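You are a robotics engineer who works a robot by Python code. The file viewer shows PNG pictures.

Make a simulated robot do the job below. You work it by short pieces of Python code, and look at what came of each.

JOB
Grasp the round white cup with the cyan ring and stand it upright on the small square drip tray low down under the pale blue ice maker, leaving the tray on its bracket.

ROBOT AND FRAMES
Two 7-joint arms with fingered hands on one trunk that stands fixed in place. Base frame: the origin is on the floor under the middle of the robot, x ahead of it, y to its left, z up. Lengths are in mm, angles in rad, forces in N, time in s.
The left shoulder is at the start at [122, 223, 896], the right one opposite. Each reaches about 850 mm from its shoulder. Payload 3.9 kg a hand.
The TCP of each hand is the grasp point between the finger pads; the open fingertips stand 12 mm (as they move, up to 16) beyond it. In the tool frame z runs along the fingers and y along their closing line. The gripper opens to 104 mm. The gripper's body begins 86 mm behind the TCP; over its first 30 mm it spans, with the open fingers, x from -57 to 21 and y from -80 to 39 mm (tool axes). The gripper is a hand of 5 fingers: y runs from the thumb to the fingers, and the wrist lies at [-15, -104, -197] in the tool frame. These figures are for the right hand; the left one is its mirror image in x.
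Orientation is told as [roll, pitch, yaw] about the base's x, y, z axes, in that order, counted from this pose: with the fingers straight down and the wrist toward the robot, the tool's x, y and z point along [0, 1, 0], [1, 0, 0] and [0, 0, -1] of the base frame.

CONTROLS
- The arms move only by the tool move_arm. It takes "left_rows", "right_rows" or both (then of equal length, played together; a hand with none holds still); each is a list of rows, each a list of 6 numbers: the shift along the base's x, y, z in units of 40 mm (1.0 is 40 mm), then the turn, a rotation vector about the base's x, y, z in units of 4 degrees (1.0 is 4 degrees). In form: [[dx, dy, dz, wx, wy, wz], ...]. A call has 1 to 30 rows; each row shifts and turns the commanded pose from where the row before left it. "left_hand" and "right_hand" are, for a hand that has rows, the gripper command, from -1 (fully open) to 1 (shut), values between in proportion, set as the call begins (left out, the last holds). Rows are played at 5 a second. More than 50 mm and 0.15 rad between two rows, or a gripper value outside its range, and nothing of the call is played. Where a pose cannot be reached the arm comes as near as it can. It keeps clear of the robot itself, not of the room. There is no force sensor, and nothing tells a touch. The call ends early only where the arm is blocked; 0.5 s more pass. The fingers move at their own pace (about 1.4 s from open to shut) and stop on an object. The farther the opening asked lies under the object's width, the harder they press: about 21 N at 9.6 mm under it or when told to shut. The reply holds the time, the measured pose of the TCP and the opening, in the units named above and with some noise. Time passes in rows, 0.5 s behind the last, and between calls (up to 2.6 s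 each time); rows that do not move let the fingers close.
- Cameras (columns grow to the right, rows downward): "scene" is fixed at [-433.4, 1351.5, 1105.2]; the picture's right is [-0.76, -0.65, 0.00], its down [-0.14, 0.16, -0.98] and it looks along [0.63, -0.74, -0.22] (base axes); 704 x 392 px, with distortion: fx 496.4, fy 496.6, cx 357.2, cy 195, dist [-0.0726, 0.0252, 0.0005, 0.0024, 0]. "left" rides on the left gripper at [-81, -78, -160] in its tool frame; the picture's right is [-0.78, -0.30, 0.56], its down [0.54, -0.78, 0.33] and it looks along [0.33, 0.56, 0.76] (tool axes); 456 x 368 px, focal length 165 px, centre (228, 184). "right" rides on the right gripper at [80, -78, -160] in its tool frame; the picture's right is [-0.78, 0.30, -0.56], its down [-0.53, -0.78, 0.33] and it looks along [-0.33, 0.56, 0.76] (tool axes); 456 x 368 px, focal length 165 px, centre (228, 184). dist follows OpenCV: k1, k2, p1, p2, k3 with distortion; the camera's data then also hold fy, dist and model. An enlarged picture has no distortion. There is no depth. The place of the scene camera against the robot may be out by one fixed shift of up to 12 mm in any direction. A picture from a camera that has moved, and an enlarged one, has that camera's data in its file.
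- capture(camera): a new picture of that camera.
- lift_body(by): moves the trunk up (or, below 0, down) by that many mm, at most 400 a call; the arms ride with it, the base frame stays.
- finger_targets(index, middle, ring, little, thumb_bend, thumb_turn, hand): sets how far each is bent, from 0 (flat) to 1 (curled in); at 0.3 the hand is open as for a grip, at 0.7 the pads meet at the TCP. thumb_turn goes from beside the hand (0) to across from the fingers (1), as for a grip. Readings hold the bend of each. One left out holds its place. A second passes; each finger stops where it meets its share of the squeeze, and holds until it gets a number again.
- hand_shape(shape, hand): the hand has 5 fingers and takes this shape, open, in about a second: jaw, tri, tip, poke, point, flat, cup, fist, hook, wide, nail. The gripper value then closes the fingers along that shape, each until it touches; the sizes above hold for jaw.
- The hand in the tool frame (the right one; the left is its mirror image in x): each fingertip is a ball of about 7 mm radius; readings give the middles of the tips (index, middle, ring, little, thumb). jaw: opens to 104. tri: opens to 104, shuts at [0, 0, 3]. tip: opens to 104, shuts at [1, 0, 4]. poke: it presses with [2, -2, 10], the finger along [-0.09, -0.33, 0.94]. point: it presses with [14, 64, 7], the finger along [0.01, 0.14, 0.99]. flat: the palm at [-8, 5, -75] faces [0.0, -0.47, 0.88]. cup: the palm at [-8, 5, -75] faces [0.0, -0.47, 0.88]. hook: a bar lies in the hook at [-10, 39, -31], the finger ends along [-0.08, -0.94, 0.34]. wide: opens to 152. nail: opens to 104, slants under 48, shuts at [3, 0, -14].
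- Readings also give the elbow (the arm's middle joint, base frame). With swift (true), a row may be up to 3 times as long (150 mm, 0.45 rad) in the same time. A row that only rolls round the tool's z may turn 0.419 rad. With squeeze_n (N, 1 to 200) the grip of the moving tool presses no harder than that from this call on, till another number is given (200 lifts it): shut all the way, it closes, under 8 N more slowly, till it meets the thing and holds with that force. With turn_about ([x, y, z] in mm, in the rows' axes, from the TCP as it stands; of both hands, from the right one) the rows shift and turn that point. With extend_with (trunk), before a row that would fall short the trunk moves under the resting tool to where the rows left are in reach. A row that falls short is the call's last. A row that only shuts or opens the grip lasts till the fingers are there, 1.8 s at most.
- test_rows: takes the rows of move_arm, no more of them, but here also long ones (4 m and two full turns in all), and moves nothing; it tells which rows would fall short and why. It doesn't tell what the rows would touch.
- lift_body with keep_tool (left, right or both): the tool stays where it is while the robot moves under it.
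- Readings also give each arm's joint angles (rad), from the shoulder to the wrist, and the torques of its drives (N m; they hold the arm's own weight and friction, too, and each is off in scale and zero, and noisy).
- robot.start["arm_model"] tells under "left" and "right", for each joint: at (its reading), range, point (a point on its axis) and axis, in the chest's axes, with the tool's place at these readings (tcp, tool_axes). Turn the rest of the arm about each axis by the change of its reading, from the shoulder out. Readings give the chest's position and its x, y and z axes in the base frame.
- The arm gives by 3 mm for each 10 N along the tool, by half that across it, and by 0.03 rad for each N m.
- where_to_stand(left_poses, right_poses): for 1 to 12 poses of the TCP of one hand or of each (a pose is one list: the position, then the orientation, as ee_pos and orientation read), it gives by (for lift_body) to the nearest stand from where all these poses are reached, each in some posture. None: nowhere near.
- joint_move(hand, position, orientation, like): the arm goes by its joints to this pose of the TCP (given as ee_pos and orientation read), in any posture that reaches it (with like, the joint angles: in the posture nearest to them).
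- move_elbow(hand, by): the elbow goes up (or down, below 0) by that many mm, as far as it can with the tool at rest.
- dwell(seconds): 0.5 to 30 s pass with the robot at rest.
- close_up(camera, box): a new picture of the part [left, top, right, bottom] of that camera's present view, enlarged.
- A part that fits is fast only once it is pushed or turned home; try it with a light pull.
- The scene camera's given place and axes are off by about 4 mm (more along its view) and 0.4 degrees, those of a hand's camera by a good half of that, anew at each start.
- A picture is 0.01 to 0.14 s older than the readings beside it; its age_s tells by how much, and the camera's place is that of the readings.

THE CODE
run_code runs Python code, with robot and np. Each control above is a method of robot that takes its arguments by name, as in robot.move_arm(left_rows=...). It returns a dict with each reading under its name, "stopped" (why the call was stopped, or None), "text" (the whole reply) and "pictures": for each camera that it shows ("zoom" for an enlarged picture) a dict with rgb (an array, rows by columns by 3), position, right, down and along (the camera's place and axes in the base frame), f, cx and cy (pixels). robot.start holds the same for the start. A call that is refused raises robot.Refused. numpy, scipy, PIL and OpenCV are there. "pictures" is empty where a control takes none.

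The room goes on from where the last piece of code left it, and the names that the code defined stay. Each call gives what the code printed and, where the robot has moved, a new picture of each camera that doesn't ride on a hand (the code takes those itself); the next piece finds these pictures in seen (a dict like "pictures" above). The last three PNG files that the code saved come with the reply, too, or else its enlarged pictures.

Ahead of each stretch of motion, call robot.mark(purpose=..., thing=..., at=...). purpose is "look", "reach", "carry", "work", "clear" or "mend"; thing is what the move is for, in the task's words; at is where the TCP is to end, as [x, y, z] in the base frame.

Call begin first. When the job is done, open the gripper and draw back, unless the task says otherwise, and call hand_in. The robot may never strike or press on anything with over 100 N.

Request:
begin()

```text
The code runs in /workdir/runs/start0.
time: 0.0
left_ee_pos: [376.7, 336.0, 975.7]
left_orientation: [-0.001, 0.002, 0.0]
left_finger_gap: 103.6
left_shape: jaw
left_bend: [0.3, 0.3, 0.3, 0.3, 0.3, 0.97]
left_fingertips: [[-5.9, 58.0, 3.3], [11.0, 58.9, 4.0], [28.3, 59.7, -0.2], [43.1, 56.3, -19.8], [-0.1, -59.4, 1.3]]
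left_joint angles: [2.487, 1.339, -0.929, 2.133, 1.829, -2.012, 0.843]
left_joint torques: [5.75, -4.84, 3.05, -3.36, -0.51, 0.54, -0.06]
left_elbow: [197.1, 540.3, 951.2]
right_ee_pos: [428.8, -87.1, 1082.5]
right_orientation: [-0.003, 0.002, 0.002]
right_finger_gap: 104.0
right_shape: jaw
right_bend: [0.3, 0.3, 0.3, 0.3, 0.3, 0.97]
right_fingertips: [[5.8, 57.6, 3.0], [-10.6, 59.5, 4.5], [-28.5, 58.9, 0.4], [-42.5, 57.1, -19.4], [0.0, -58.8, 2.2]]
right_joint angles: [2.782, 0.482, -1.175, 1.688, 1.78, -2.012, 1.281]
right_joint torques: [8.24, -1.13, 4.77, -2.42, -0.69, 0.23, -0.07]
right_elbow: [325.6, -361.8, 1119.0]
trunk travel left (down, up): [-50.0, 341.0]
chest position: [87.8, 1.1, 910.1]
chest axes: [[0.9163, -0.0001, -0.4004], [-0.0004, 1.0, -0.0012], [0.4004, 0.0013, 0.9163]]
at 0 s; pictures: scene
```

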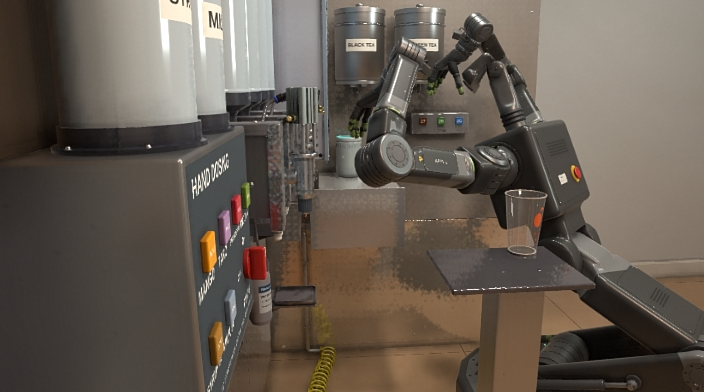

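```python
from PIL import Image
import json
def save(p,name,scale=1):
    im=Image.fromarray(p['rgb'].astype('uint8'))
    if scale!=1: im=im.resize((int(im.width*scale),int(im.height*scale)),Image.LANCZOS)
    im.save(name)
def info(p): return {k:(np.round(v,4).tolist() if hasattr(v,'__len__') and not isinstance(v,str) else v) for k,v in p.items() if k!='rgb'}
print(robot.start.keys())
print(robot.start['arm_model'])
S0=robot.start['pictures']['scene']; print(info(S0))
L0=robot.capture(camera='left')['pictures']['left']; print(info(L0))
R0=robot.capture(camera='right')['pictures']['right']; print(info(R0))
save(S0,'s.png',2);save(L0,'l.png',2);save(R0,'r.png',2)
```

```text
dict_keys(['stopped', 'text', 'time', 'left_ee_pos', 'left_orientation', 'left_finger_gap', 'left_shape', 'left_bend', 'left_fingertips', 'left_joint angles', 'left_joint torques', 'left_elbow', 'right_ee_pos', 'right_orientation', 'right_finger_gap', 'right_shape', 'right_bend', 'right_fingertips', 'right_joint angles', 'right_joint torques', 'right_elbow', 'trunk travel left (down, up)', 'chest position', 'chest axes', 'pictures', 'arm_model'])
{'left': {'at': [2.48797, 1.33937, -0.92904, 2.13349, 1.82893, -2.01254, 0.84264], 'range': [[-1.15192, 2.96706], [-0.40143, 2.56563], [-2.56563, 2.56563], [0.03491, 2.51327], [-2.86234, 2.86234], [-2.00713, 2.00713], [-3.00197, 3.00197]], 'point': [[37.6, 152.4, 0.2], [37.6, 221.9, 0.2], [51.2, 317.6, 18.3], [82.9, 537.1, 80.0], [77.8, 486.2, 164.6], [62.1, 347.3, 315.4], [110.0, 347.4, 288.4]], 'axis': [[0.0005, -1.0, -0.0011], [-0.7953, -0.0011, 0.6062], [-0.1386, -0.9732, -0.1835], [0.9903, -0.1368, -0.0225], [0.0767, 0.6755, -0.7333], [-0.3644, -0.6656, -0.6513], [-0.8718, -0.002, 0.4899]], 'slides': [False, False, False, False, False, False, False], 'tcp':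 [236.9, 332.7, 176.6], 'tool_axes': [[-0.0018, 1.0, 0.0009], [0.9159, 0.0013, 0.4014], [0.4014, 0.0016, -0.9159]]}, 'right': {'at': [2.78171, 0.48119, -1.1753, 1.68773, 1.77971, -2.01149, 1.28037], 'range': [[-1.15192, 2.96706], [-0.40143, 2.56563], [-2.56563, 2.56563], [0.03491, 2.51327], [-2.86234, 2.86234], [-2.00713, 2.00713], [-3.00197, 3.00197]], 'point': [[37.8, -154.6, -0.2], [37.8, -224.2, -0.3], [68.3, -269.7, 81.3], [135.3, -359.7, 282.3], [117.1, -283.2, 342.2], [66.4, -105.2, 431.7], [114.4, -105.1, 404.8]], 'axis': [[0.0005, -1.0, -0.0011], [0.9367, 0.0009, -0.35], [0.3105, -0.4636, 0.8298], [-0.9267, -0.3422, 0.1556], [-0.2466, 0.8658, 0.4354], [0.4697, -0.2862, 0.8352], [0.8719, 0.0019, -0.4897]], 'slides': [False, False, False, False, False, False, False], 'tcp': [241.2, -89.8, 293.0], 'tool_axes': [[-0.0017, 1.0, 0.0008], [0.9158, 0.0013, 0.4016], [0.4016, 0.0014, -0.9158]]}}
{'position': [-433.4, 1351.5, 1105.2], 'right': [-0.7618, -0.6478, 0.0], 'down': [-0.1393, 0.1638, -0.9766], 'along': [0.6327, -0.744, -0.2151], 'f': 496.4, 'cx': 357.2, 'cy': 195.0, 'fy': 496.6, 'dist': [-0.0726, 0.0252, 0.0005, 0.0024, 0.0], 'model': 'radial', 'age_s': 0.079}
{'position': [301.0, 254.0, 1137.0], 'right': [-0.2951, -0.7771, -0.5558], 'down': [-0.7782, 0.5331, -0.3322], 'along': [0.5545, 0.3345, -0.762], 'f': 164.6, 'cx': 228.0, 'cy': 184.0, 'age_s': 0.021}
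{'position': [350.7, -6.8, 1241.7], 'right': [0.2985, -0.7745, 0.5576], 'down': [-0.7752, -0.5377, -0.3318], 'along': [0.5568, -0.3332, -0.7609], 'f': 164.6, 'cx': 228.0, 'cy': 184.0, 'age_s': 0.022}
at 0 s; pictures: s.png, l.png, r.png
```

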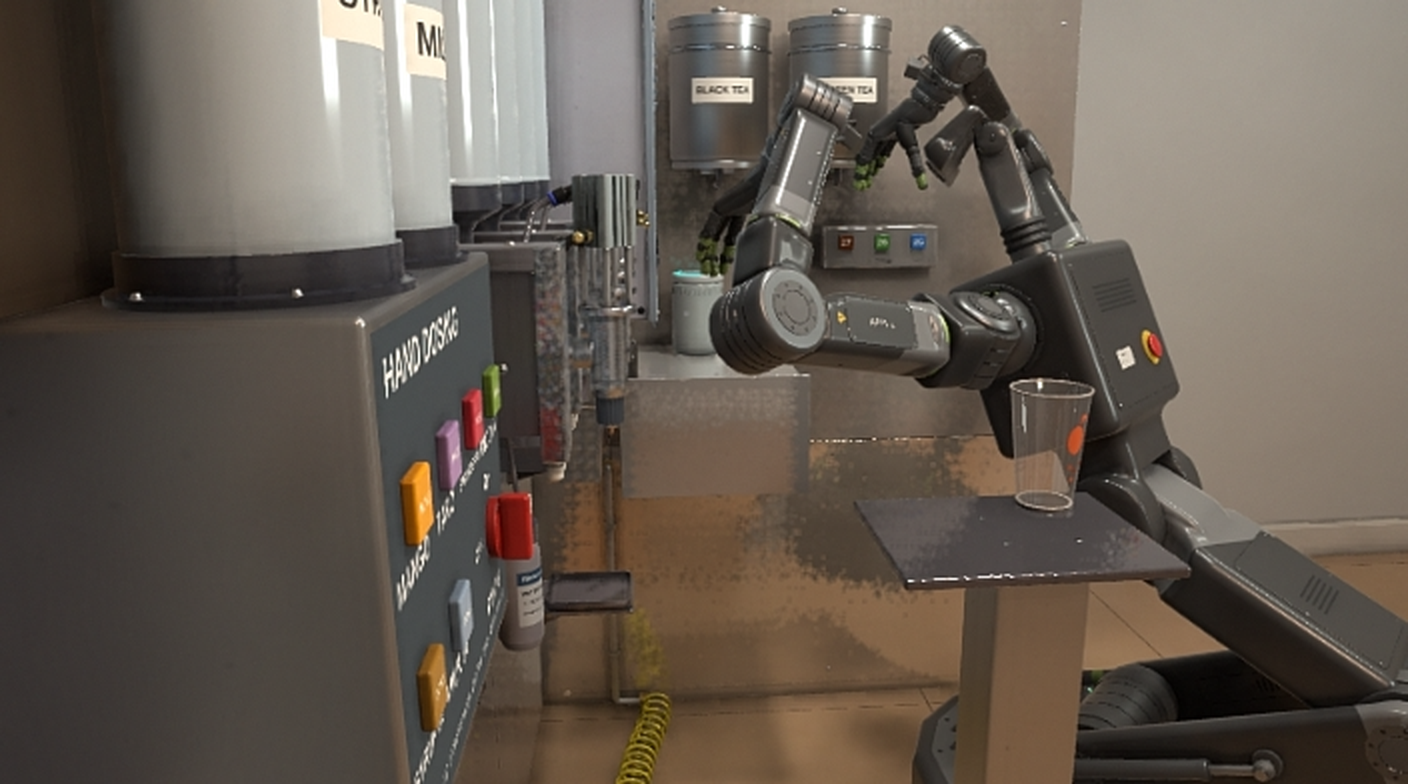

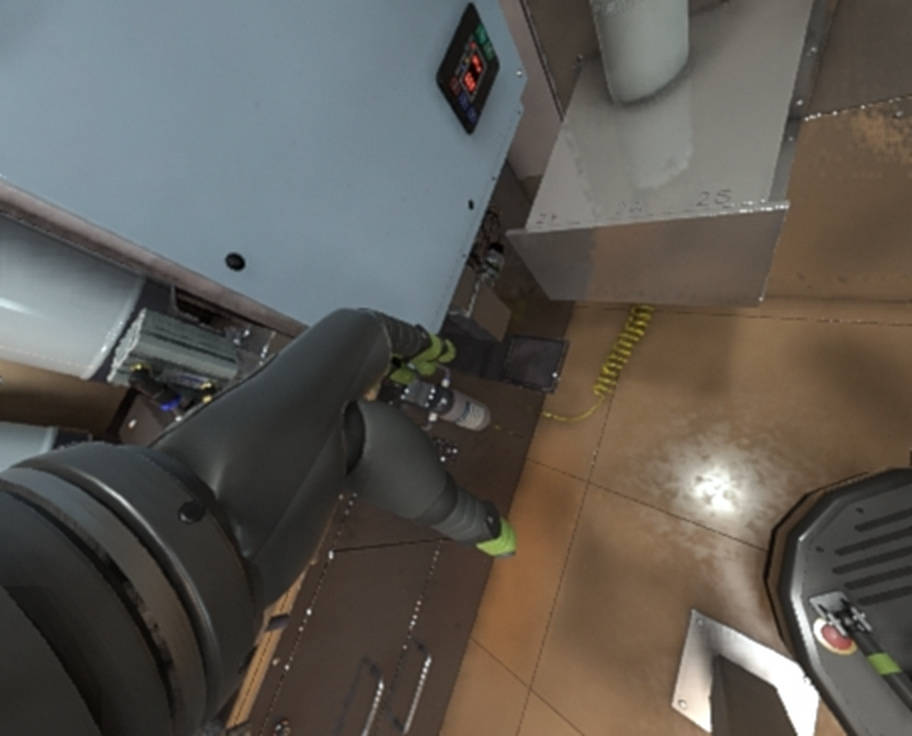

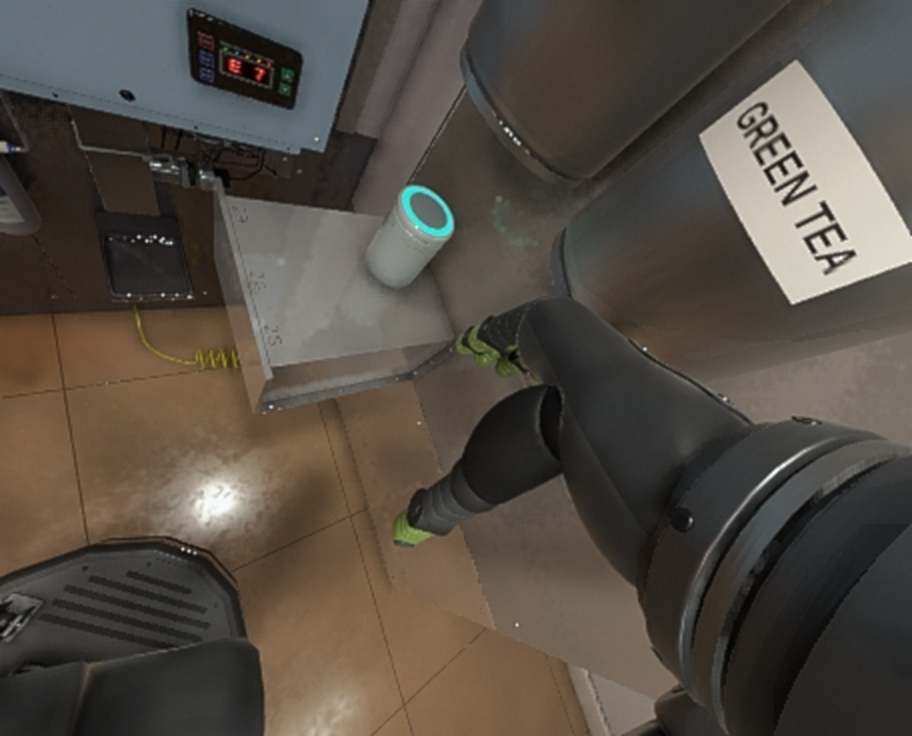

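```python
def zoom(cam,box,name=None):
    p=robot.close_up(camera=cam,box=box)['pictures']['zoom']
    if name: save(p,name)
    print(p['rgb'].shape,info(p))
    return p
Zs_cup=zoom('scene',[310,110,420,200],'a.png')
Zs_tray=zoom('scene',[235,255,345,345],'b.png')
Zr_cup=zoom('right',[160,75,250,160],'c.png')
```

```text
(390, 704, 3) {'position': [-433.4, 1351.5, 1105.2], 'right': [-0.7618, -0.6478, 0.0], 'down': [-0.1393, 0.1638, -0.9766], 'along': [0.6327, -0.744, -0.2151], 'f': 2146.7, 'cx': 318.3, 'cy': 368.8, 'age_s': 0.079}
(390, 704, 3) {'position': [-433.4, 1351.5, 1105.2], 'right': [-0.7618, -0.6478, 0.0], 'down': [-0.1393, 0.1638, -0.9766], 'along': [0.6327, -0.744, -0.2151], 'f': 2114.5, 'cx': 641.5, 'cy': -255.9, 'age_s': 0.079}
(368, 456, 3) {'position': [350.7, -6.8, 1241.7], 'right': [0.2985, -0.7745, 0.5576], 'down': [-0.7752, -0.5377, -0.3318], 'along': [0.5568, -0.3332, -0.7609], 'f': 712.4, 'cx': 327.6, 'cy': 471.9, 'age_s': 0.022}
at 0 s; pictures: a.png, b.png, c.png
```

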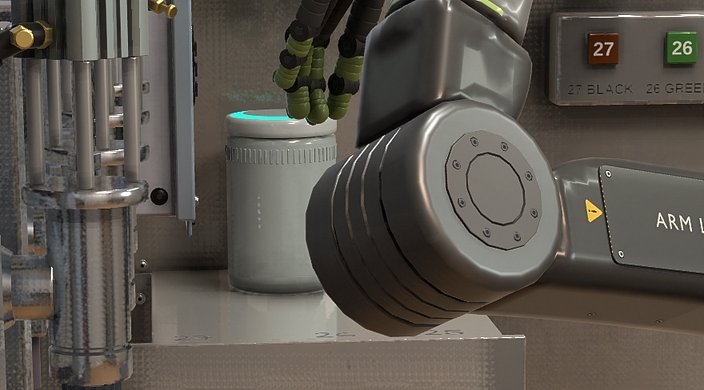

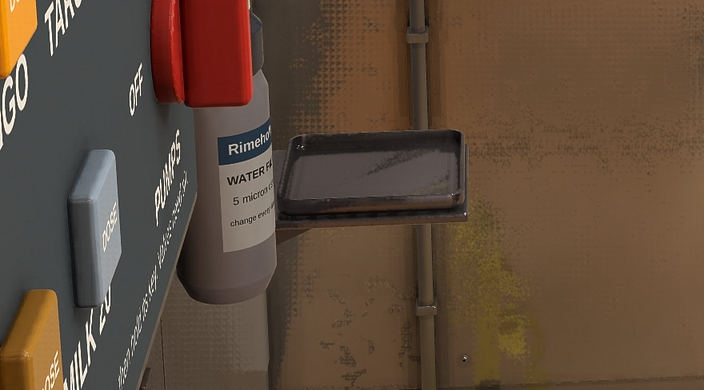

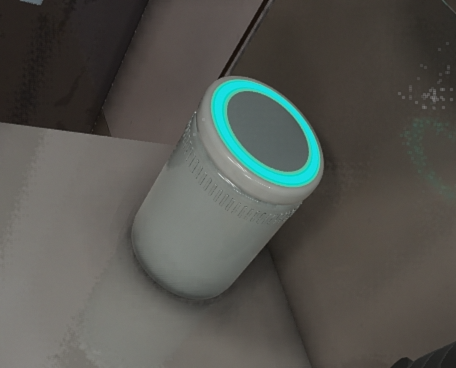

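```python
Zr_tray=zoom('right',[20,50,130,170],'a.png')
Zl_tray=zoom('left',[205,120,305,220],'b.png')
Zl_cup=zoom('left',[240,0,420,160],'c.png')
```

```text
(368, 456, 3) {'position': [350.7, -6.8, 1241.7], 'right': [0.2985, -0.7745, 0.5576], 'down': [-0.7752, -0.5377, -0.3318], 'along': [0.5568, -0.3332, -0.7609], 'f': 504.6, 'cx': 697.2, 'cy': 410.9, 'age_s': 0.022}
(368, 456, 3) {'position': [301.0, 254.0, 1137.0], 'right': [-0.2951, -0.7771, -0.5558], 'down': [-0.7782, 0.5331, -0.3322], 'along': [0.5545, 0.3345, -0.762], 'f': 605.5, 'cx': 128.6, 'cy': 235.5, 'age_s': 0.021}
(368, 456, 3) {'position': [301.0, 254.0, 1137.0], 'right': [-0.2951, -0.7771, -0.5558], 'down': [-0.7782, 0.5331, -0.3322], 'along': [0.5545, 0.3345, -0.762], 'f': 378.5, 'cx': -6.6, 'cy': 423.2, 'age_s': 0.021}
at 0 s; pictures: a.png, b.png, c.png
```

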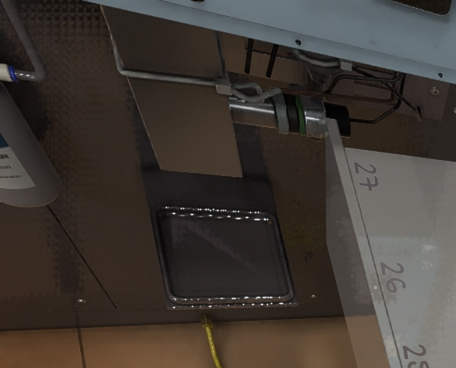

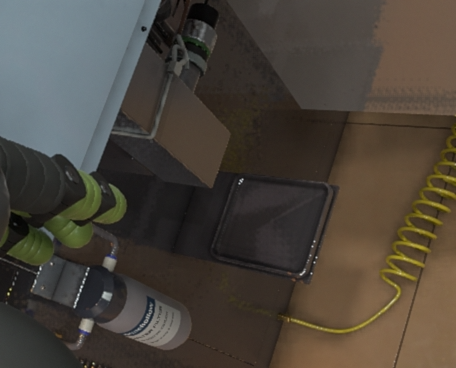

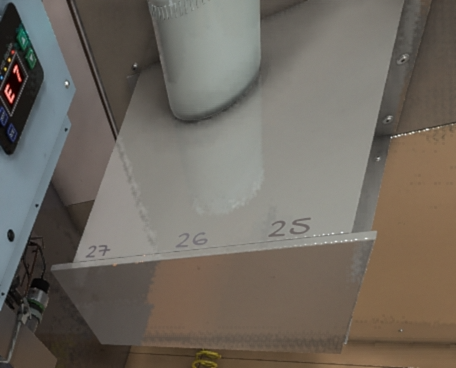

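```python
import cv2
def ray(p,u,v):
    if 'dist' in p and p.get('dist') is not None:
        K=np.array([[p['f'],0,p['cx']],[0,p.get('fy',p['f']),p['cy']],[0,0,1]])
        x,y=cv2.undistortPoints(np.array([[[u,v]]],float),K,np.array(p['dist'],float))[0,0]
    else:
        x=(u-p['cx'])/p['f'];y=(v-p['cy'])/p['f']
    d=x*np.array(p['right'])+y*np.array(p['down'])+np.array(p['along'])
    return np.array(p['position'],float),d/np.linalg.norm(d)
def proj(p,X):
    X=np.atleast_2d(np.array(X,float))-np.array(p['position'])
    c=np.stack([X@np.array(p['right']),X@np.array(p['down']),X@np.array(p['along'])],1)
    x=c[:,0]/c[:,2];y=c[:,1]/c[:,2]
    if 'dist' in p and p.get('dist') is not None:
        k1,k2,p1,p2,k3=p['dist'];r2=x*x+y*y;r=1+k1*r2+k2*r2**2+k3*r2**3
        x,y=x*r+2*p1*x*y+p2*(r2+2*x*x),y*r+p1*(r2+2*y*y)+2*p2*x*y
    return np.stack([p['f']*x+p['cx'],p.get('fy',p['f'])*y+p['cy']],1)
def tri(*obs):
    A=np.zeros((3,3));b=np.zeros(3);rs=[]
    for p,u,v in obs:
        o,d=ray(p,u,v);M=np.eye(3)-np.outer(d,d);A+=M;b+=M@o;rs.append((o,M))
    X=np.linalg.solve(A,b)
    return np.round(X,1),[round(float(np.linalg.norm(M@(X-o))),1) for o,M in rs]
def onz(p,u,v,z):
    o,d=ray(p,u,v);return np.round(o+d*(z-o[2])/d[2],1)
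print('cup top',tri((Zs_cup,281,117),(Zr_cup,266,131)))
# tray corners
print('tray -x+y',tri((Zs_tray,463,200),(Zr_tray,168,303),(Zl_tray,306,280)))
print('tray -x-y',tri((Zs_tray,462,130),(Zr_tray,296,302),(Zl_tray,333,183)))
print('tray +x-y',tri((Zs_tray,290,134),(Zr_tray,274,213),(Zl_tray,238,176)))
print('tray +x+y',tri((Zs_tray,277,203),(Zr_tray,153,207),(Zl_tray,209,256)))
print('chute a',tri((Zr_tray,243,177),(Zl_tray,231,134)))
print('chute b',tri((Zr_tray,160,170),(Zl_tray,212,187)))
print('shelf corner 27',tri((Zr_tray,328,118),(Zl_cup,52,266)))
print('shelf corner 25',tri((R0,270/2,378/2),(Zl_cup,376,232),(Zs_cup,525,336)))
print('ice maker corner',tri((R0,326/2,151/2),(L0,523/2,90/2)))
print('ice maker screw',tri((R0,316/2,140/2),(L0,519/2,73/2)))
print('ice maker black',tri((R0,127/2,95/2),(L0,470/2,204/2)))
```

```text
cup top (array([775.2, -13.7, 927.6]), [7.1, 7.1])
tray -x+y (array([594.7, 355.4, 457.3]), [9.5, 7.9, 3.1])
tray -x-y (array([682.3, 268.2, 459.1]), [8.6, 4.4, 5.6])
tray +x-y (array([772.9, 364.7, 462.7]), [8.7, 9.4, 5.1])
tray +x+y (array([690.9, 448.3, 460.1]), [10.2, 8.0, 4.8])
chute a (array([701.6, 326.3, 636. ]), [2.6, 2.6])
chute b (array([655. , 367.7, 640.9]), [1.7, 1.7])
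shelf corner 27 (array([723. , 250.9, 778.6]), [1.4, 1.4])
shelf corner 25 (array([499.2,  27.6, 778.4]), [7.3, 4.4, 11.4])
ice maker corner (array([782.2, 141.1, 891.7]), [3.1, 3.1])
ice maker screw (array([749.3, 145. , 923.9]), [0.9, 0.9])
ice maker black (array([628.8, 266.9, 919. ]), [0.6, 0.6])
at 0 s; pictures: none, as the robot has not moved
```

```python
Zs_urn=zoom('scene',[320,50,450,150],'a.png')
Zs_mid=zoom('scene',[230,150,430,330],'b.png')
Zr_urn=zoom('right',[150,0,350,200],'c.png')
```

```text
(390, 704, 3) {'position': [-433.4, 1351.5, 1105.2], 'right': [-0.7618, -0.6478, 0.0], 'down': [-0.1393, 0.1638, -0.9766], 'along': [0.6327, -0.744, -0.2151], 'f': 1916.9, 'cx': 244.1, 'cy': 564.1, 'age_s': 0.079}
(390, 704, 3) {'position': [-433.4, 1351.5, 1105.2], 'right': [-0.7618, -0.6478, 0.0], 'down': [-0.1393, 0.1638, -0.9766], 'along': [0.6327, -0.744, -0.2151], 'f': 1066.7, 'cx': 411.7, 'cy': 97.2, 'age_s': 0.079}
(368, 456, 3) {'position': [350.7, -6.8, 1241.7], 'right': [0.2985, -0.7745, 0.5576], 'down': [-0.7752, -0.5377, -0.3318], 'along': [0.5568, -0.3332, -0.7609], 'f': 302.8, 'cx': 187.5, 'cy': 338.6, 'age_s': 0.022}
at 0 s; pictures: a.png, b.png, c.png
```

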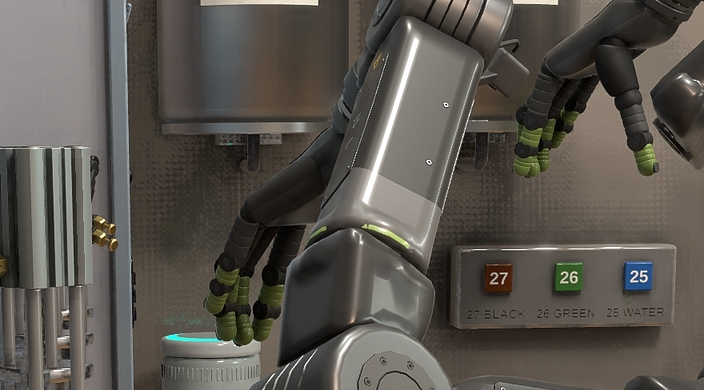

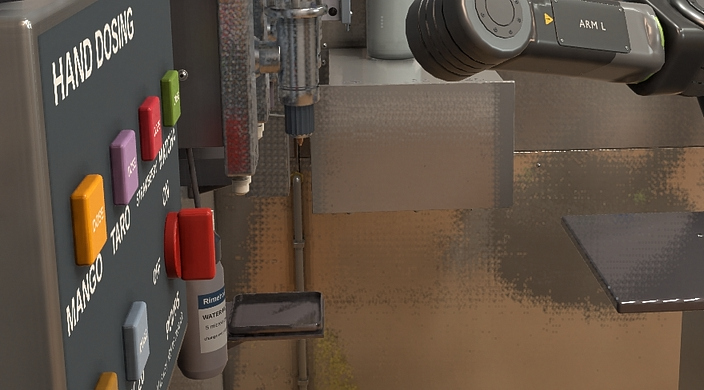

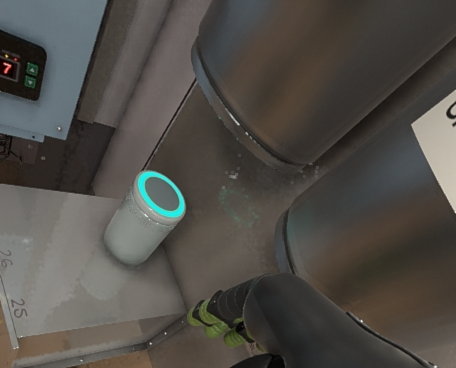

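```python
Zs_c2=zoom('scene',[315,125,385,190])
Zr_c2=zoom('right',[170,85,240,150])
Zl_c2=zoom('left',[285,0,360,62])
save(Zs_c2,'a.png',2);save(Zr_c2,'b.png',2);save(Zl_c2,'c.png',2)
```

```text
(390, 704, 3) {'position': [-433.4, 1351.5, 1105.2], 'right': [-0.7618, -0.6478, 0.0], 'down': [-0.1393, 0.1638, -0.9766], 'along': [0.6327, -0.744, -0.2151], 'f': 2972.6, 'cx': 395.3, 'cy': 420.1, 'age_s': 0.079}
(368, 456, 3) {'position': [350.7, -6.8, 1241.7], 'right': [0.2985, -0.7745, 0.5576], 'down': [-0.7752, -0.5377, -0.3318], 'along': [0.5568, -0.3332, -0.7609], 'f': 931.6, 'cx': 358.2, 'cy': 560.5, 'age_s': 0.022}
(368, 456, 3) {'position': [301.0, 254.0, 1137.0], 'right': [-0.2951, -0.7771, -0.5558], 'down': [-0.7782, 0.5331, -0.3322], 'along': [0.5545, 0.3345, -0.762], 'f': 976.7, 'cx': -332.9, 'cy': 1092.1, 'age_s': 0.021}
at 0 s; pictures: a.png, b.png, c.png
```

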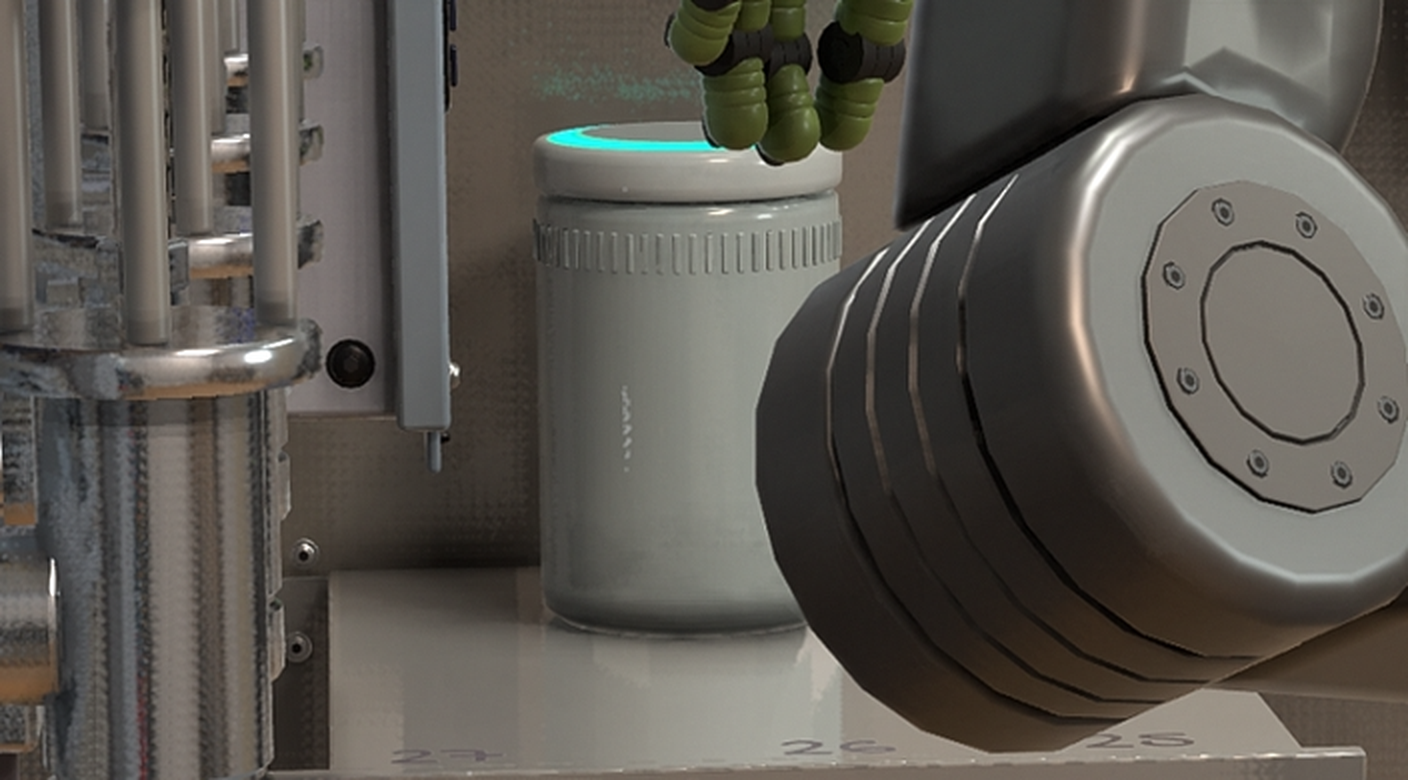

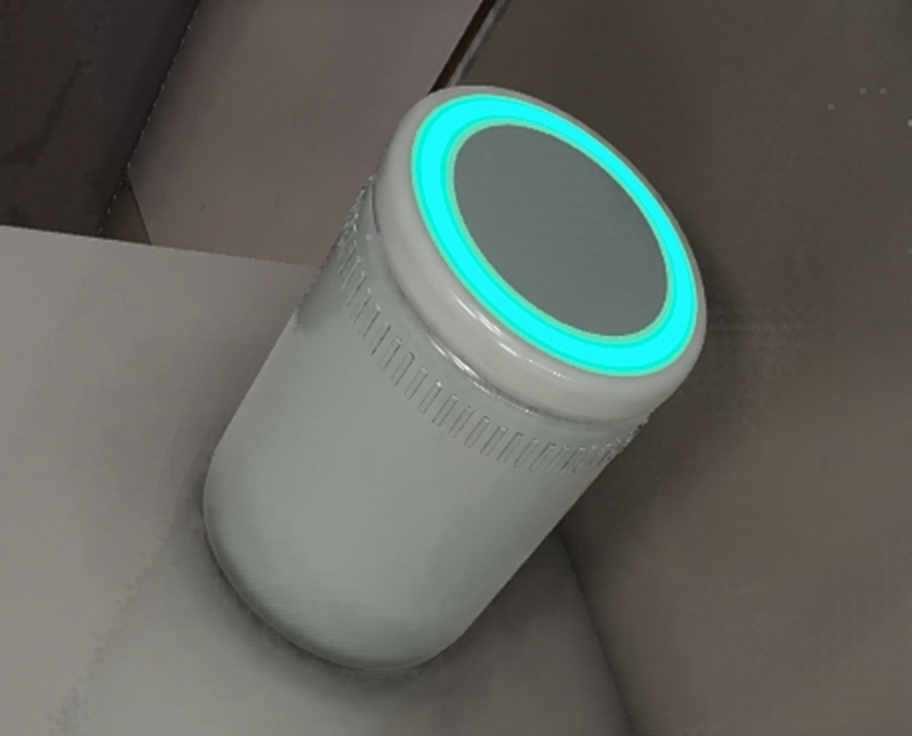

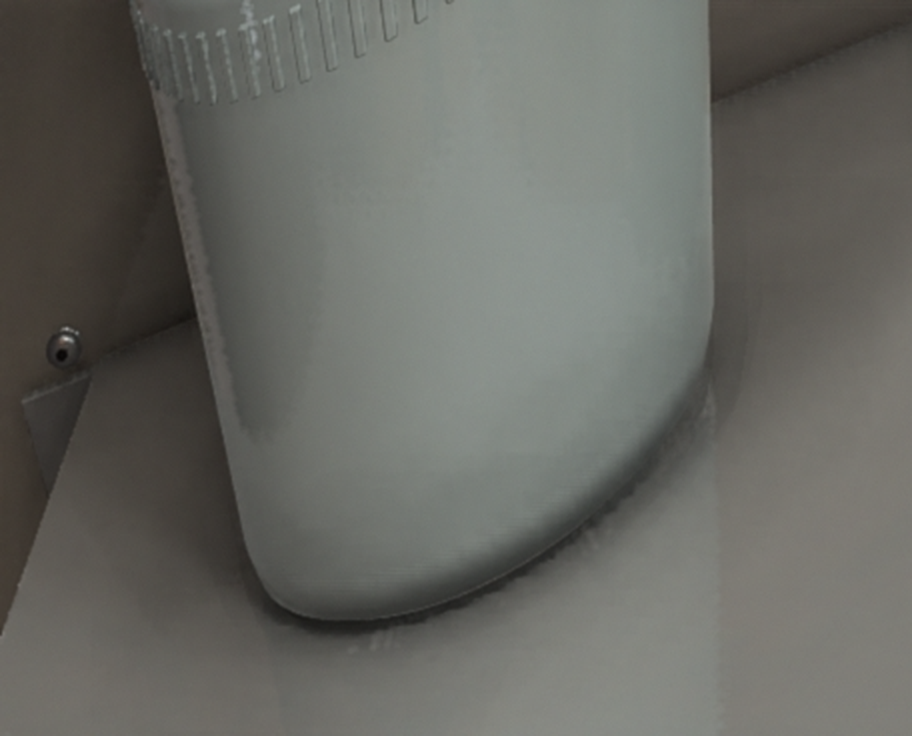

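```python
from scipy.optimize import least_squares
def sd(p,u,v,c):
    o,d=ray(p,u,v);h=d[:2]/np.linalg.norm(d[:2]);w=np.array(c)-o[:2]
    return h[0]*w[1]-h[1]*w[0]
obs=[(Zr_c2,290,325),(Zr_c2,220,445),(Zr_c2,600,480),(Zr_c2,470,628),(Zl_c2,165,150),(Zl_c2,238,520),(Zl_c2,709,50),(Zl_c2,713,300)]
f=lambda x:[abs(sd(p,u/2,v/2,x[:2]))-x[2] for p,u,v in obs]
r=least_squares(f,[775,-14,45]);print(r.x,np.round(r.fun,1))
for u,v in [(537,300),(543,590),(843,160),(839,205),(534,160)]: print(sd(Zs_c2,u/2,v/2,r.x[:2]))
# top height from right camera
o,d=ray(Zr_c2,560/2,230/2);t=np.dot(r.x[:2]-o[:2],d[:2])/np.dot(d[:2],d[:2]);print('top',o+t*d)
o,d=ray(Zs_c2,688/2,137/2);t=np.dot(r.x[:2]-o[:2],d[:2])/np.dot(d[:2],d[:2]);print('top scene',o+t*d)
o,d=ray(Zs_c2,688/2,634/2);t=np.dot(r.x[:2]-o[:2],d[:2])/np.dot(d[:2],d[:2]);t-=40;print('bottom scene',o+t*d)
Zs_t2=zoom('scene',[262,275,328,318])
Zr_t2=zoom('right',[42,100,106,160])
Zl_t2=zoom('left',[235,155,295,210])
def enh(p,name,g=0.6,s=2):
    im=(255*(p['rgb']/255.)**g).astype('uint8');Image.fromarray(im).resize((im.shape[1]*s,im.shape[0]*s),Image.LANCZOS).save(name)
enh(Zs_t2,'a.png');enh(Zr_t2,'b.png');enh(Zl_t2,'c.png')
```

```text
[789.30395685 -14.02271016  46.65227091] [-0.1 -0.2  0.2 -0.5 -0.2  0.5  0.2  0.2]
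-31.61190424258575
-30.57215248679256
62.94529444675061
61.73871412157496
-32.13782509500709
top [789.32661781 -12.17265627 926.24322293]
top scene [777.85101215 -24.10726785 923.07532085]
bottom scene [752.28010548   5.78617381 774.96211383]
(390, 704, 3) {'position': [-433.4, 1351.5, 1105.2], 'right': [-0.7618, -0.6478, 0.0], 'down': [-0.1393, 0.1638, -0.9766], 'along': [0.6327, -0.744, -0.2151], 'f': 4432.6, 'cx': 911.4, 'cy': -715.7, 'age_s': 0.079}
(368, 456, 3) {'position': [350.7, -6.8, 1241.7], 'right': [0.2985, -0.7745, 0.5576], 'down': [-0.7752, -0.5377, -0.3318], 'along': [0.5568, -0.3332, -0.7609], 'f': 1009.2, 'cx': 1172.5, 'cy': 515.2, 'age_s': 0.022}
(368, 456, 3) {'position': [301.0, 254.0, 1137.0], 'right': [-0.2951, -0.7771, -0.5558], 'down': [-0.7782, 0.5331, -0.3322], 'along': [0.5545, 0.3345, -0.762], 'f': 1101.0, 'cx': -19.6, 'cy': 194.0, 'age_s': 0.021}
at 0 s; pictures: a.png, b.png, c.png
```

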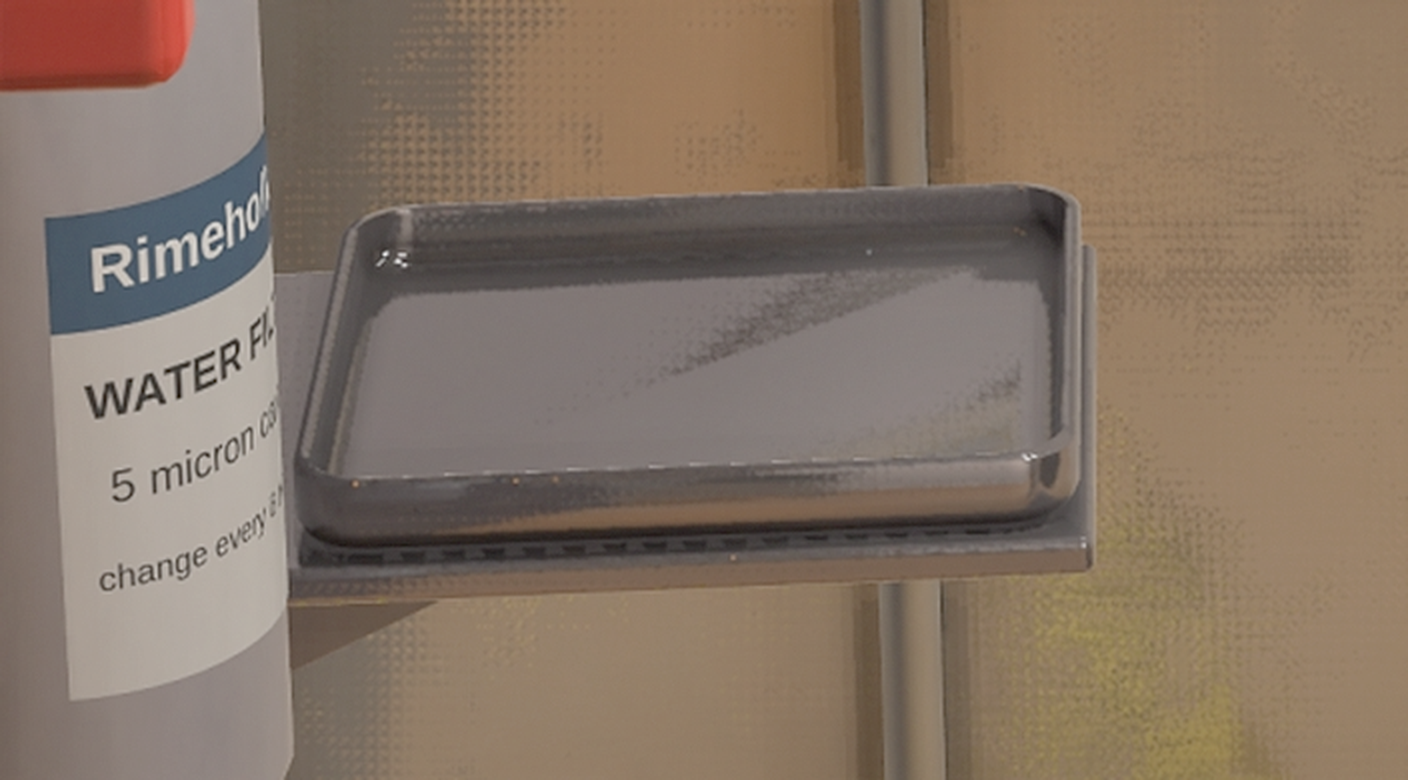

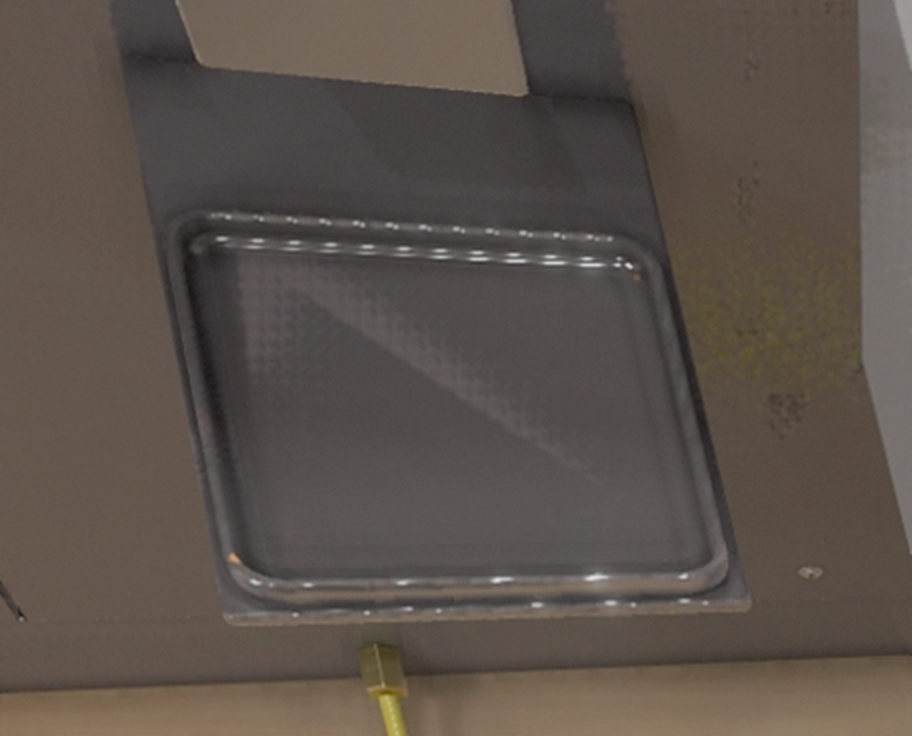

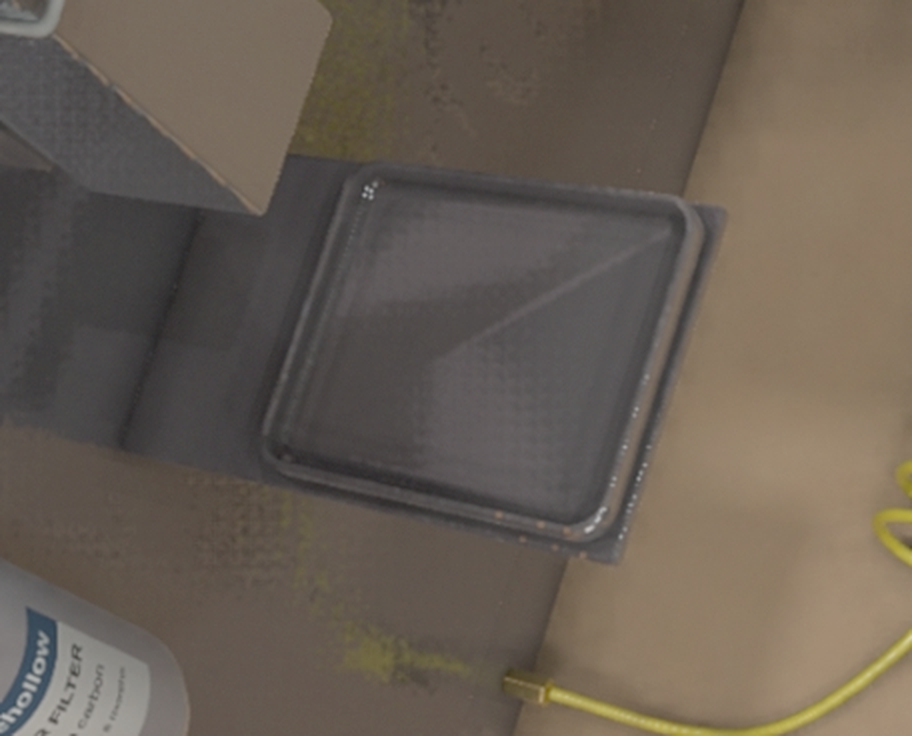

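```python
from scipy.spatial.transform import Rotation as Rot
def adj(p,x):
    q=dict(p);R=Rot.from_rotvec(x[3:6]).as_matrix()
    q['position']=np.array(p['position'])+x[:3]
    for k in('right','down','along'):q[k]=R@np.array(p[k])
    return q
def camid(p):
    P=np.array(p['position'])
    return 0 if P[1]>1000 else (1 if P[1]>100 else 2)
pts={
'brFL':[(Zs_t2,544,270.5),(Zr_t2,113,307),(Zl_t2,308,279)],
'brFR':[(Zs_t2,548,124),(Zr_t2,374.5,301.5),(Zl_t2,361,105)],
'chuteR':[(Zr_t2,263.5,47.5),(Zl_t2,166,8)],
'chuteL':[(Zr_t2,100,32),(Zl_t2,130,107)],
'sh25':[(Zl_cup,376,232),(Zs_c2,682,374)],
'screw':[(R0,316/2,140/2),(L0,519/2,73/2)],
'black':[(R0,127/2,95/2),(L0,470/2,204/2)],
'rivet':[(Zs_c2,152.5,276),(Zl_c2,31,174)],
'shBack':[(Zs_c2,165,286),(Zl_c2,46,185)],
'hose':[(Zr_t2,193,346),(Zl_t2,273,346)],
}
st=robot.start
def Rtool(o): return Rot.from_euler('xyz',o).as_matrix()@np.array([[0,1,0],[1,0,0],[0,0,-1.]]).T
lt=np.array(st['left_ee_pos'])+np.array(st['left_fingertips'])@Rtool(st['left_orientation']).T
rt=np.array(st['right_ee_pos'])+np.array(st['right_fingertips'])@Rtool(st['right_orientation']).T
print(proj(Zs_c2,lt)*2,proj(Zs_urn,rt),proj(L0,lt)*2,proj(R0,rt)*2)
known=[(lt[0],Zs_c2,845/2,122/2),(lt[1],Zs_c2,792/2,133/2),(lt[2],Zs_c2,735/2,120/2),(lt[3],Zs_c2,697/2,37/2),(rt[4],Zs_urn,648,165)]
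names=list(pts)
X0=np.array([tri(*pts[n])[0] for n in names])
sil=[(p,u/2,v/2) for p,u,v in obs]+[(Zs_c2,537/2,150),(Zs_c2,543/2,295),(Zs_c2,839.5/2,102)]
def res(x):
    c=x[:18].reshape(3,6);X=x[18:18+3*len(names)].reshape(-1,3);cup=x[-4:];r=[]
    r+=list(c[0,:3]/7)+list(c[0,3:]/0.005)
    for i in(1,2): r+=list(c[i,:3]/2)+list(c[i,3:]/0.004)
    def e(P,p,u,v,s):
        o,d=ray(adj(p,c[camid(p)]),u,v);w=P-o;return list((w-d*(w@d))/s)
    for n,P in zip(names,X):
        for p,u,v in pts[n]: r+=e(P,p,u,v,1.0)
    for P,p,u,v in known: r+=e(P,p,u,v,2.0)
    for p,u,v in sil: r.append((abs(sd(adj(p,c[camid(p)]),u,v,cup[:2]))-cup[2])/0.7)
    T=np.array([cup[0],cup[1],cup[3]])
    r+=e(T,Zr_c2,280,115,1.5)+e(T,Zs_c2,344,68.5,1.5)
    r.append((X[0,2]-X[1,2])/0.5);r.append((X[2,2]-X[3,2])/0.5)
    return np.array(r)
x0=np.r_[np.zeros(18),X0.ravel(),789,-14,46.6,926]
sol=least_squares(res,x0,x_scale=np.r_[np.tile([1,1,1,.001,.001,.001],3),np.ones(len(x0)-18)])
C=sol.x[:18].reshape(3,6);print(np.round(C,4));print('cup',sol.x[-4:]);print('rms',np.sqrt(np.mean(sol.fun**2)),np.abs(sol.fun).max())
PX=dict(zip(names,sol.x[18:-4].reshape(-1,3)))
for n in names:print(n,np.round(PX[n],1))
A=lambda p:adj(p,C[camid(p)])
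```

```text
[[ 792.16249144  136.10614228]
 [ 740.02048574  144.8112172 ]
 [ 685.94977794  131.61923031]
 [ 652.23439932   47.58857205]
 [1196.92681675  163.32284113]] [[507.74658283 172.73508077]
 [516.09973842 174.19499341]
 [527.85761676 169.10765775]
 [538.79647497 145.89918171]
 [631.31437321 172.7772443 ]] [[445.70151828 355.19407726]
 [427.53890065 367.70491104]
 [405.46694279 377.81108855]
 [371.17484336 384.24717681]
 [500.89674496 542.52749293]] [[467.18022995 351.35684321]
 [484.53972928 363.00569757]
 [506.75438369 375.25823731]
 [540.93413907 378.96734576]
 [411.04968566 536.02822983]]
[[ 4.5924e+00 -2.7930e-01 -2.8881e+00  4.7000e-03 -5.6000e-03  5.4000e-03]
 [-2.4220e-01 -2.5940e-01 -1.0476e+00  0.0000e+00  1.0000e-04 -8.0000e-04]
 [-1.1115e+00 -5.7740e-01 -1.5210e-01 -1.3000e-03  5.1000e-03  6.0000e-04]]
cup [789.31198757 -14.87279431  46.80953202 921.25436162]
rms 0.3515644370099417 1.2799273817706431
brFL [597.1 359.6 442. ]
brFR [686.7 269.6 442. ]
chuteR [696.5 324.  638.9]
chuteL [653.5 367.8 638.9]
sh25 [504.4  26.8 772.3]
screw [746.4 144.4 922.9]
black [625.9 265.9 918.6]
rivet [940.7   4.9 778.4]
shBack [932.2   2.2 772.4]
hose [731.7 489.   19.3]
at 0 s; pictures: none, as the robot has not moved
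```

```python
s2=np.sqrt(.5)
def ab(P): P=np.array(P,float);return np.round(np.array([(P[0]+P[1])*s2,(P[0]-P[1])*s2,P[2]]),1)
def xy(a,b,z): return np.array([(a+b)*s2,(a-b)*s2,z])
for n in names:print(n,ab(PX[n]))
print('cup',ab([789.3,-14.7,922]))
# rim points (2x px): side name
rim={'back':[(Zs_t2,325,335),(Zr_t2,300,218),(Zr_t2,560,235),(Zl_t2,312,300),(Zl_t2,280,390)],
'front':[(Zs_t2,1072,330),(Zr_t2,400,582),(Zr_t2,600,577),(Zl_t2,660,330),(Zl_t2,620,455)],
'left':[(Zs_t2,500,474),(Zs_t2,900,461),(Zr_t2,187,360),(Zr_t2,215,490),(Zl_t2,400,490),(Zl_t2,520,518)],
'right':[(Zs_t2,550,200),(Zs_t2,900,188),(Zr_t2,680,350),(Zr_t2,708,470),(Zl_t2,480,177),(Zl_t2,620,192)]}
for z in(450,454,458):
    print(z,{k:[float(ab(onz(A(p),u/2,v/2,z))[0 if k in('back','front') else 1]) for p,u,v in l] for k,l in rim.items()})
def T2(*o): 
    X,e=tri(*[(A(p),u,v) for p,u,v in o]);return X,ab(X),e
print('apron bottom 25',T2((Zs_mid,513,208),(Zl_cup,342,352)))
print('apron bottom 27',T2((Zs_mid,313,213),(Zl_cup,101,344),(Zr_t2,431,184)))
print('apron top 27',T2((Zr_tray,328,118),(Zl_cup,52,266)))
print('filter bottom',T2((Zs_tray,225,290),(Zl_tray,172,328),(Zr_tray,35,190)))
print('ice corner',T2((Zs_c2,222,214),(Zl_cup,76,88)))
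print('ice screw',T2((Zs_c2,227,187),(Zl_cup,67,84),(R0,158,70)))
print('ice bottom tab',T2((Zs_c2,218,235),(Zl_cup,70,128)))
print('hose',T2((Zr_t2,193,346),(Zl_t2,273,346)))
print('bracket back',ab(onz(A(Zr_t2),62,30,442)),ab(onz(A(Zl_t2),62,224,442)))
Zl_left=zoom('left',[20,100,240,280],'a.png')
Zs_pump=zoom('scene',[230,70,350,240],'b.png')
Zr_left=zoom('right',[0,20,130,125],'c.png')
```

```text
brFL [676.5 167.9 442. ]
brFR [676.2 295.  442. ]
chuteR [721.6 263.4 638.9]
chuteL [722.2 202.  638.9]
sh25 [375.6 337.7 772.3]
screw [629.9 425.7 922.9]
black [630.5 254.5 918.6]
rivet [668.7 661.7 778.4]
shBack [660.7 657.6 772.4]
hose [863.1 171.6  19.3]
cup [547.7 568.5 922. ]
450 {'back': [814.0, 816.1, 815.5, 813.5, 814.0], 'front': [679.8, 682.5, 682.8, 681.5, 681.7], 'left': [187.0, 186.0, 170.1, 170.9, 173.0, 172.7], 'right': [307.9, 307.6, 292.7, 292.7, 292.2, 293.0]}
454 {'back': [813.0, 813.1, 812.6, 811.0, 811.5], 'front': [679.5, 680.3, 680.7, 679.7, 680.0], 'left': [178.1, 177.1, 170.6, 171.3, 172.1, 172.0], 'right': [298.3, 298.0, 292.6, 292.5, 290.7, 291.5]}
458 {'back': [812.0, 810.2, 809.7, 808.5, 809.1], 'front': [679.4, 678.1, 678.4, 678.0, 678.3], 'left': [169.3, 168.3, 171.0, 171.7, 171.3, 171.1], 'right': [288.8, 288.4, 292.3, 292.3, 289.1, 290.0]}
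apron bottom 25 (array([502.4,  27.7, 567. ]), array([374.8, 335.7, 567. ]), [0.4, 0.4])
apron bottom 27 (array([721.3, 253.8, 569.9]), array([689.5, 330.6, 569.9]), [1.1, 1.3, 2.3])
apron top 27 (array([719.2, 249.7, 778.7]), array([685.1, 332. , 778.7]), [0.1, 0.1])
filter bottom (array([642.9, 543.3, 438. ]), array([838.8,  70.4, 438. ]), [1.3, 5.7, 5.3])
ice corner (array([788.3, 115.7, 866.3]), array([639.2, 475.6, 866.3]), [24.5, 24.5])
ice screw (array([759.3, 141.5, 896.1]), array([637. , 436.9, 896.1]), [31.9, 18.4, 16.4])
ice bottom tab (array([761.9, 144.5, 856.2]), array([640.9, 436.6, 856.2]), [20.5, 20.5])
hose (array([731.7, 489. ,  19.3]), array([863.2, 171.6,  19.3]), [0.0, 0.0])
bracket back [877.7 168.1 442. ] [877.  166.5 442. ]
(368, 456, 3) {'position': [301.0, 254.0, 1137.0], 'right': [-0.2951, -0.7771, -0.5558], 'down': [-0.7782, 0.5331, -0.3322], 'along': [0.5545, 0.3345, -0.762], 'f': 336.4, 'cx': 428.4, 'cy': 171.7, 'age_s': 0.021}
(390, 704, 3) {'position': [-433.4, 1351.5, 1105.2], 'right': [-0.7618, -0.6478, 0.0], 'down': [-0.1393, 0.1638, -0.9766], 'along': [0.6327, -0.744, -0.2151], 'f': 1129.2, 'cx': 506.5, 'cy': 287.3, 'age_s': 0.079}
(368, 456, 3) {'position': [350.7, -6.8, 1241.7], 'right': [0.2985, -0.7745, 0.5576], 'down': [-0.7752, -0.5377, -0.3318], 'along': [0.5568, -0.3332, -0.7609], 'f': 576.7, 'cx': 799.1, 'cy': 574.8, 'age_s': 0.022}
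at 0 s; pictures: a.png, b.png, c.png
```

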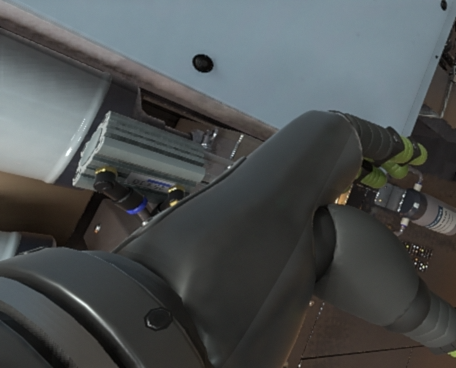

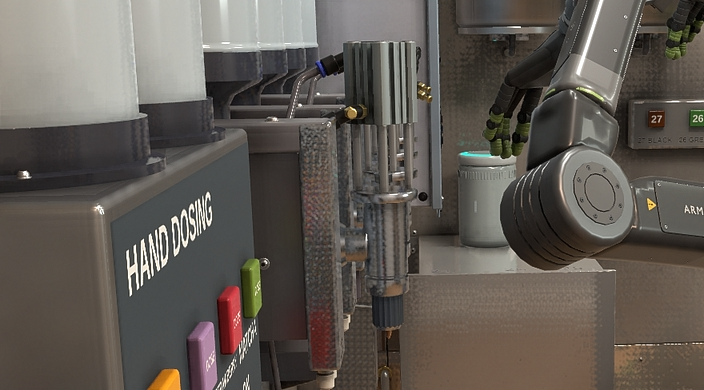

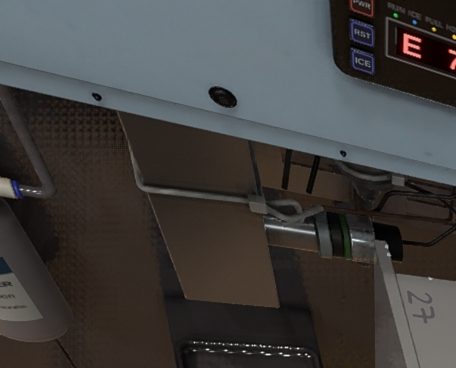

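```python
for u,v in[(693,611),(673,704),(810,668)]:
    P=onz(A(L0),u/2,v/2,8);print(P,ab(P))
Zl_ped=zoom('left',[320,290,456,368],'a.png')
Zs_tab=zoom('scene',[400,170,620,392],'b.png')
for z in(650,700,750,800):
    print(z,[ab(onz(A(S0),u/2,v/2,z)).tolist() for u,v in[(855,501),(905,584),(1189,569),(1045,503)]])
```

```text
[114.6 389.    8. ] [ 356.1 -194.     8. ]
[-32.9 535.7   8. ] [ 355.5 -402.1    8. ]
[-19.6 243.7   8. ] [ 158.5 -186.2    8. ]
(368, 456, 3) {'position': [301.0, 254.0, 1137.0], 'right': [-0.2951, -0.7771, -0.5558], 'down': [-0.7782, 0.5331, -0.3322], 'along': [0.5545, 0.3345, -0.762], 'f': 551.7, 'cx': -308.5, 'cy': -248.9, 'age_s': 0.021}
(390, 704, 3) {'position': [-433.4, 1351.5, 1105.2], 'right': [-0.7618, -0.6478, 0.0], 'down': [-0.1393, 0.1638, -0.9766], 'along': [0.6327, -0.744, -0.2151], 'f': 852.3, 'cx': 84.3, 'cy': 43.7, 'age_s': 0.079}
650 [[359.5, 47.4, 650.0], [364.7, -241.3, 650.0], [24.8, -235.4, 650.0], [98.4, 11.0, 650.0]]
700 [[391.9, -97.0, 700.0], [396.5, -353.8, 700.0], [94.1, -348.5, 700.0], [159.5, -129.4, 700.0]]
750 [[424.3, -241.4, 750.0], [428.3, -466.2, 750.0], [163.6, -461.7, 750.0], [220.8, -269.8, 750.0]]
800 [[456.6, -385.7, 800.0], [460.0, -578.7, 800.0], [232.9, -574.8, 800.0], [282.0, -410.1, 800.0]]
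at 0 s; pictures: a.png, b.png
```

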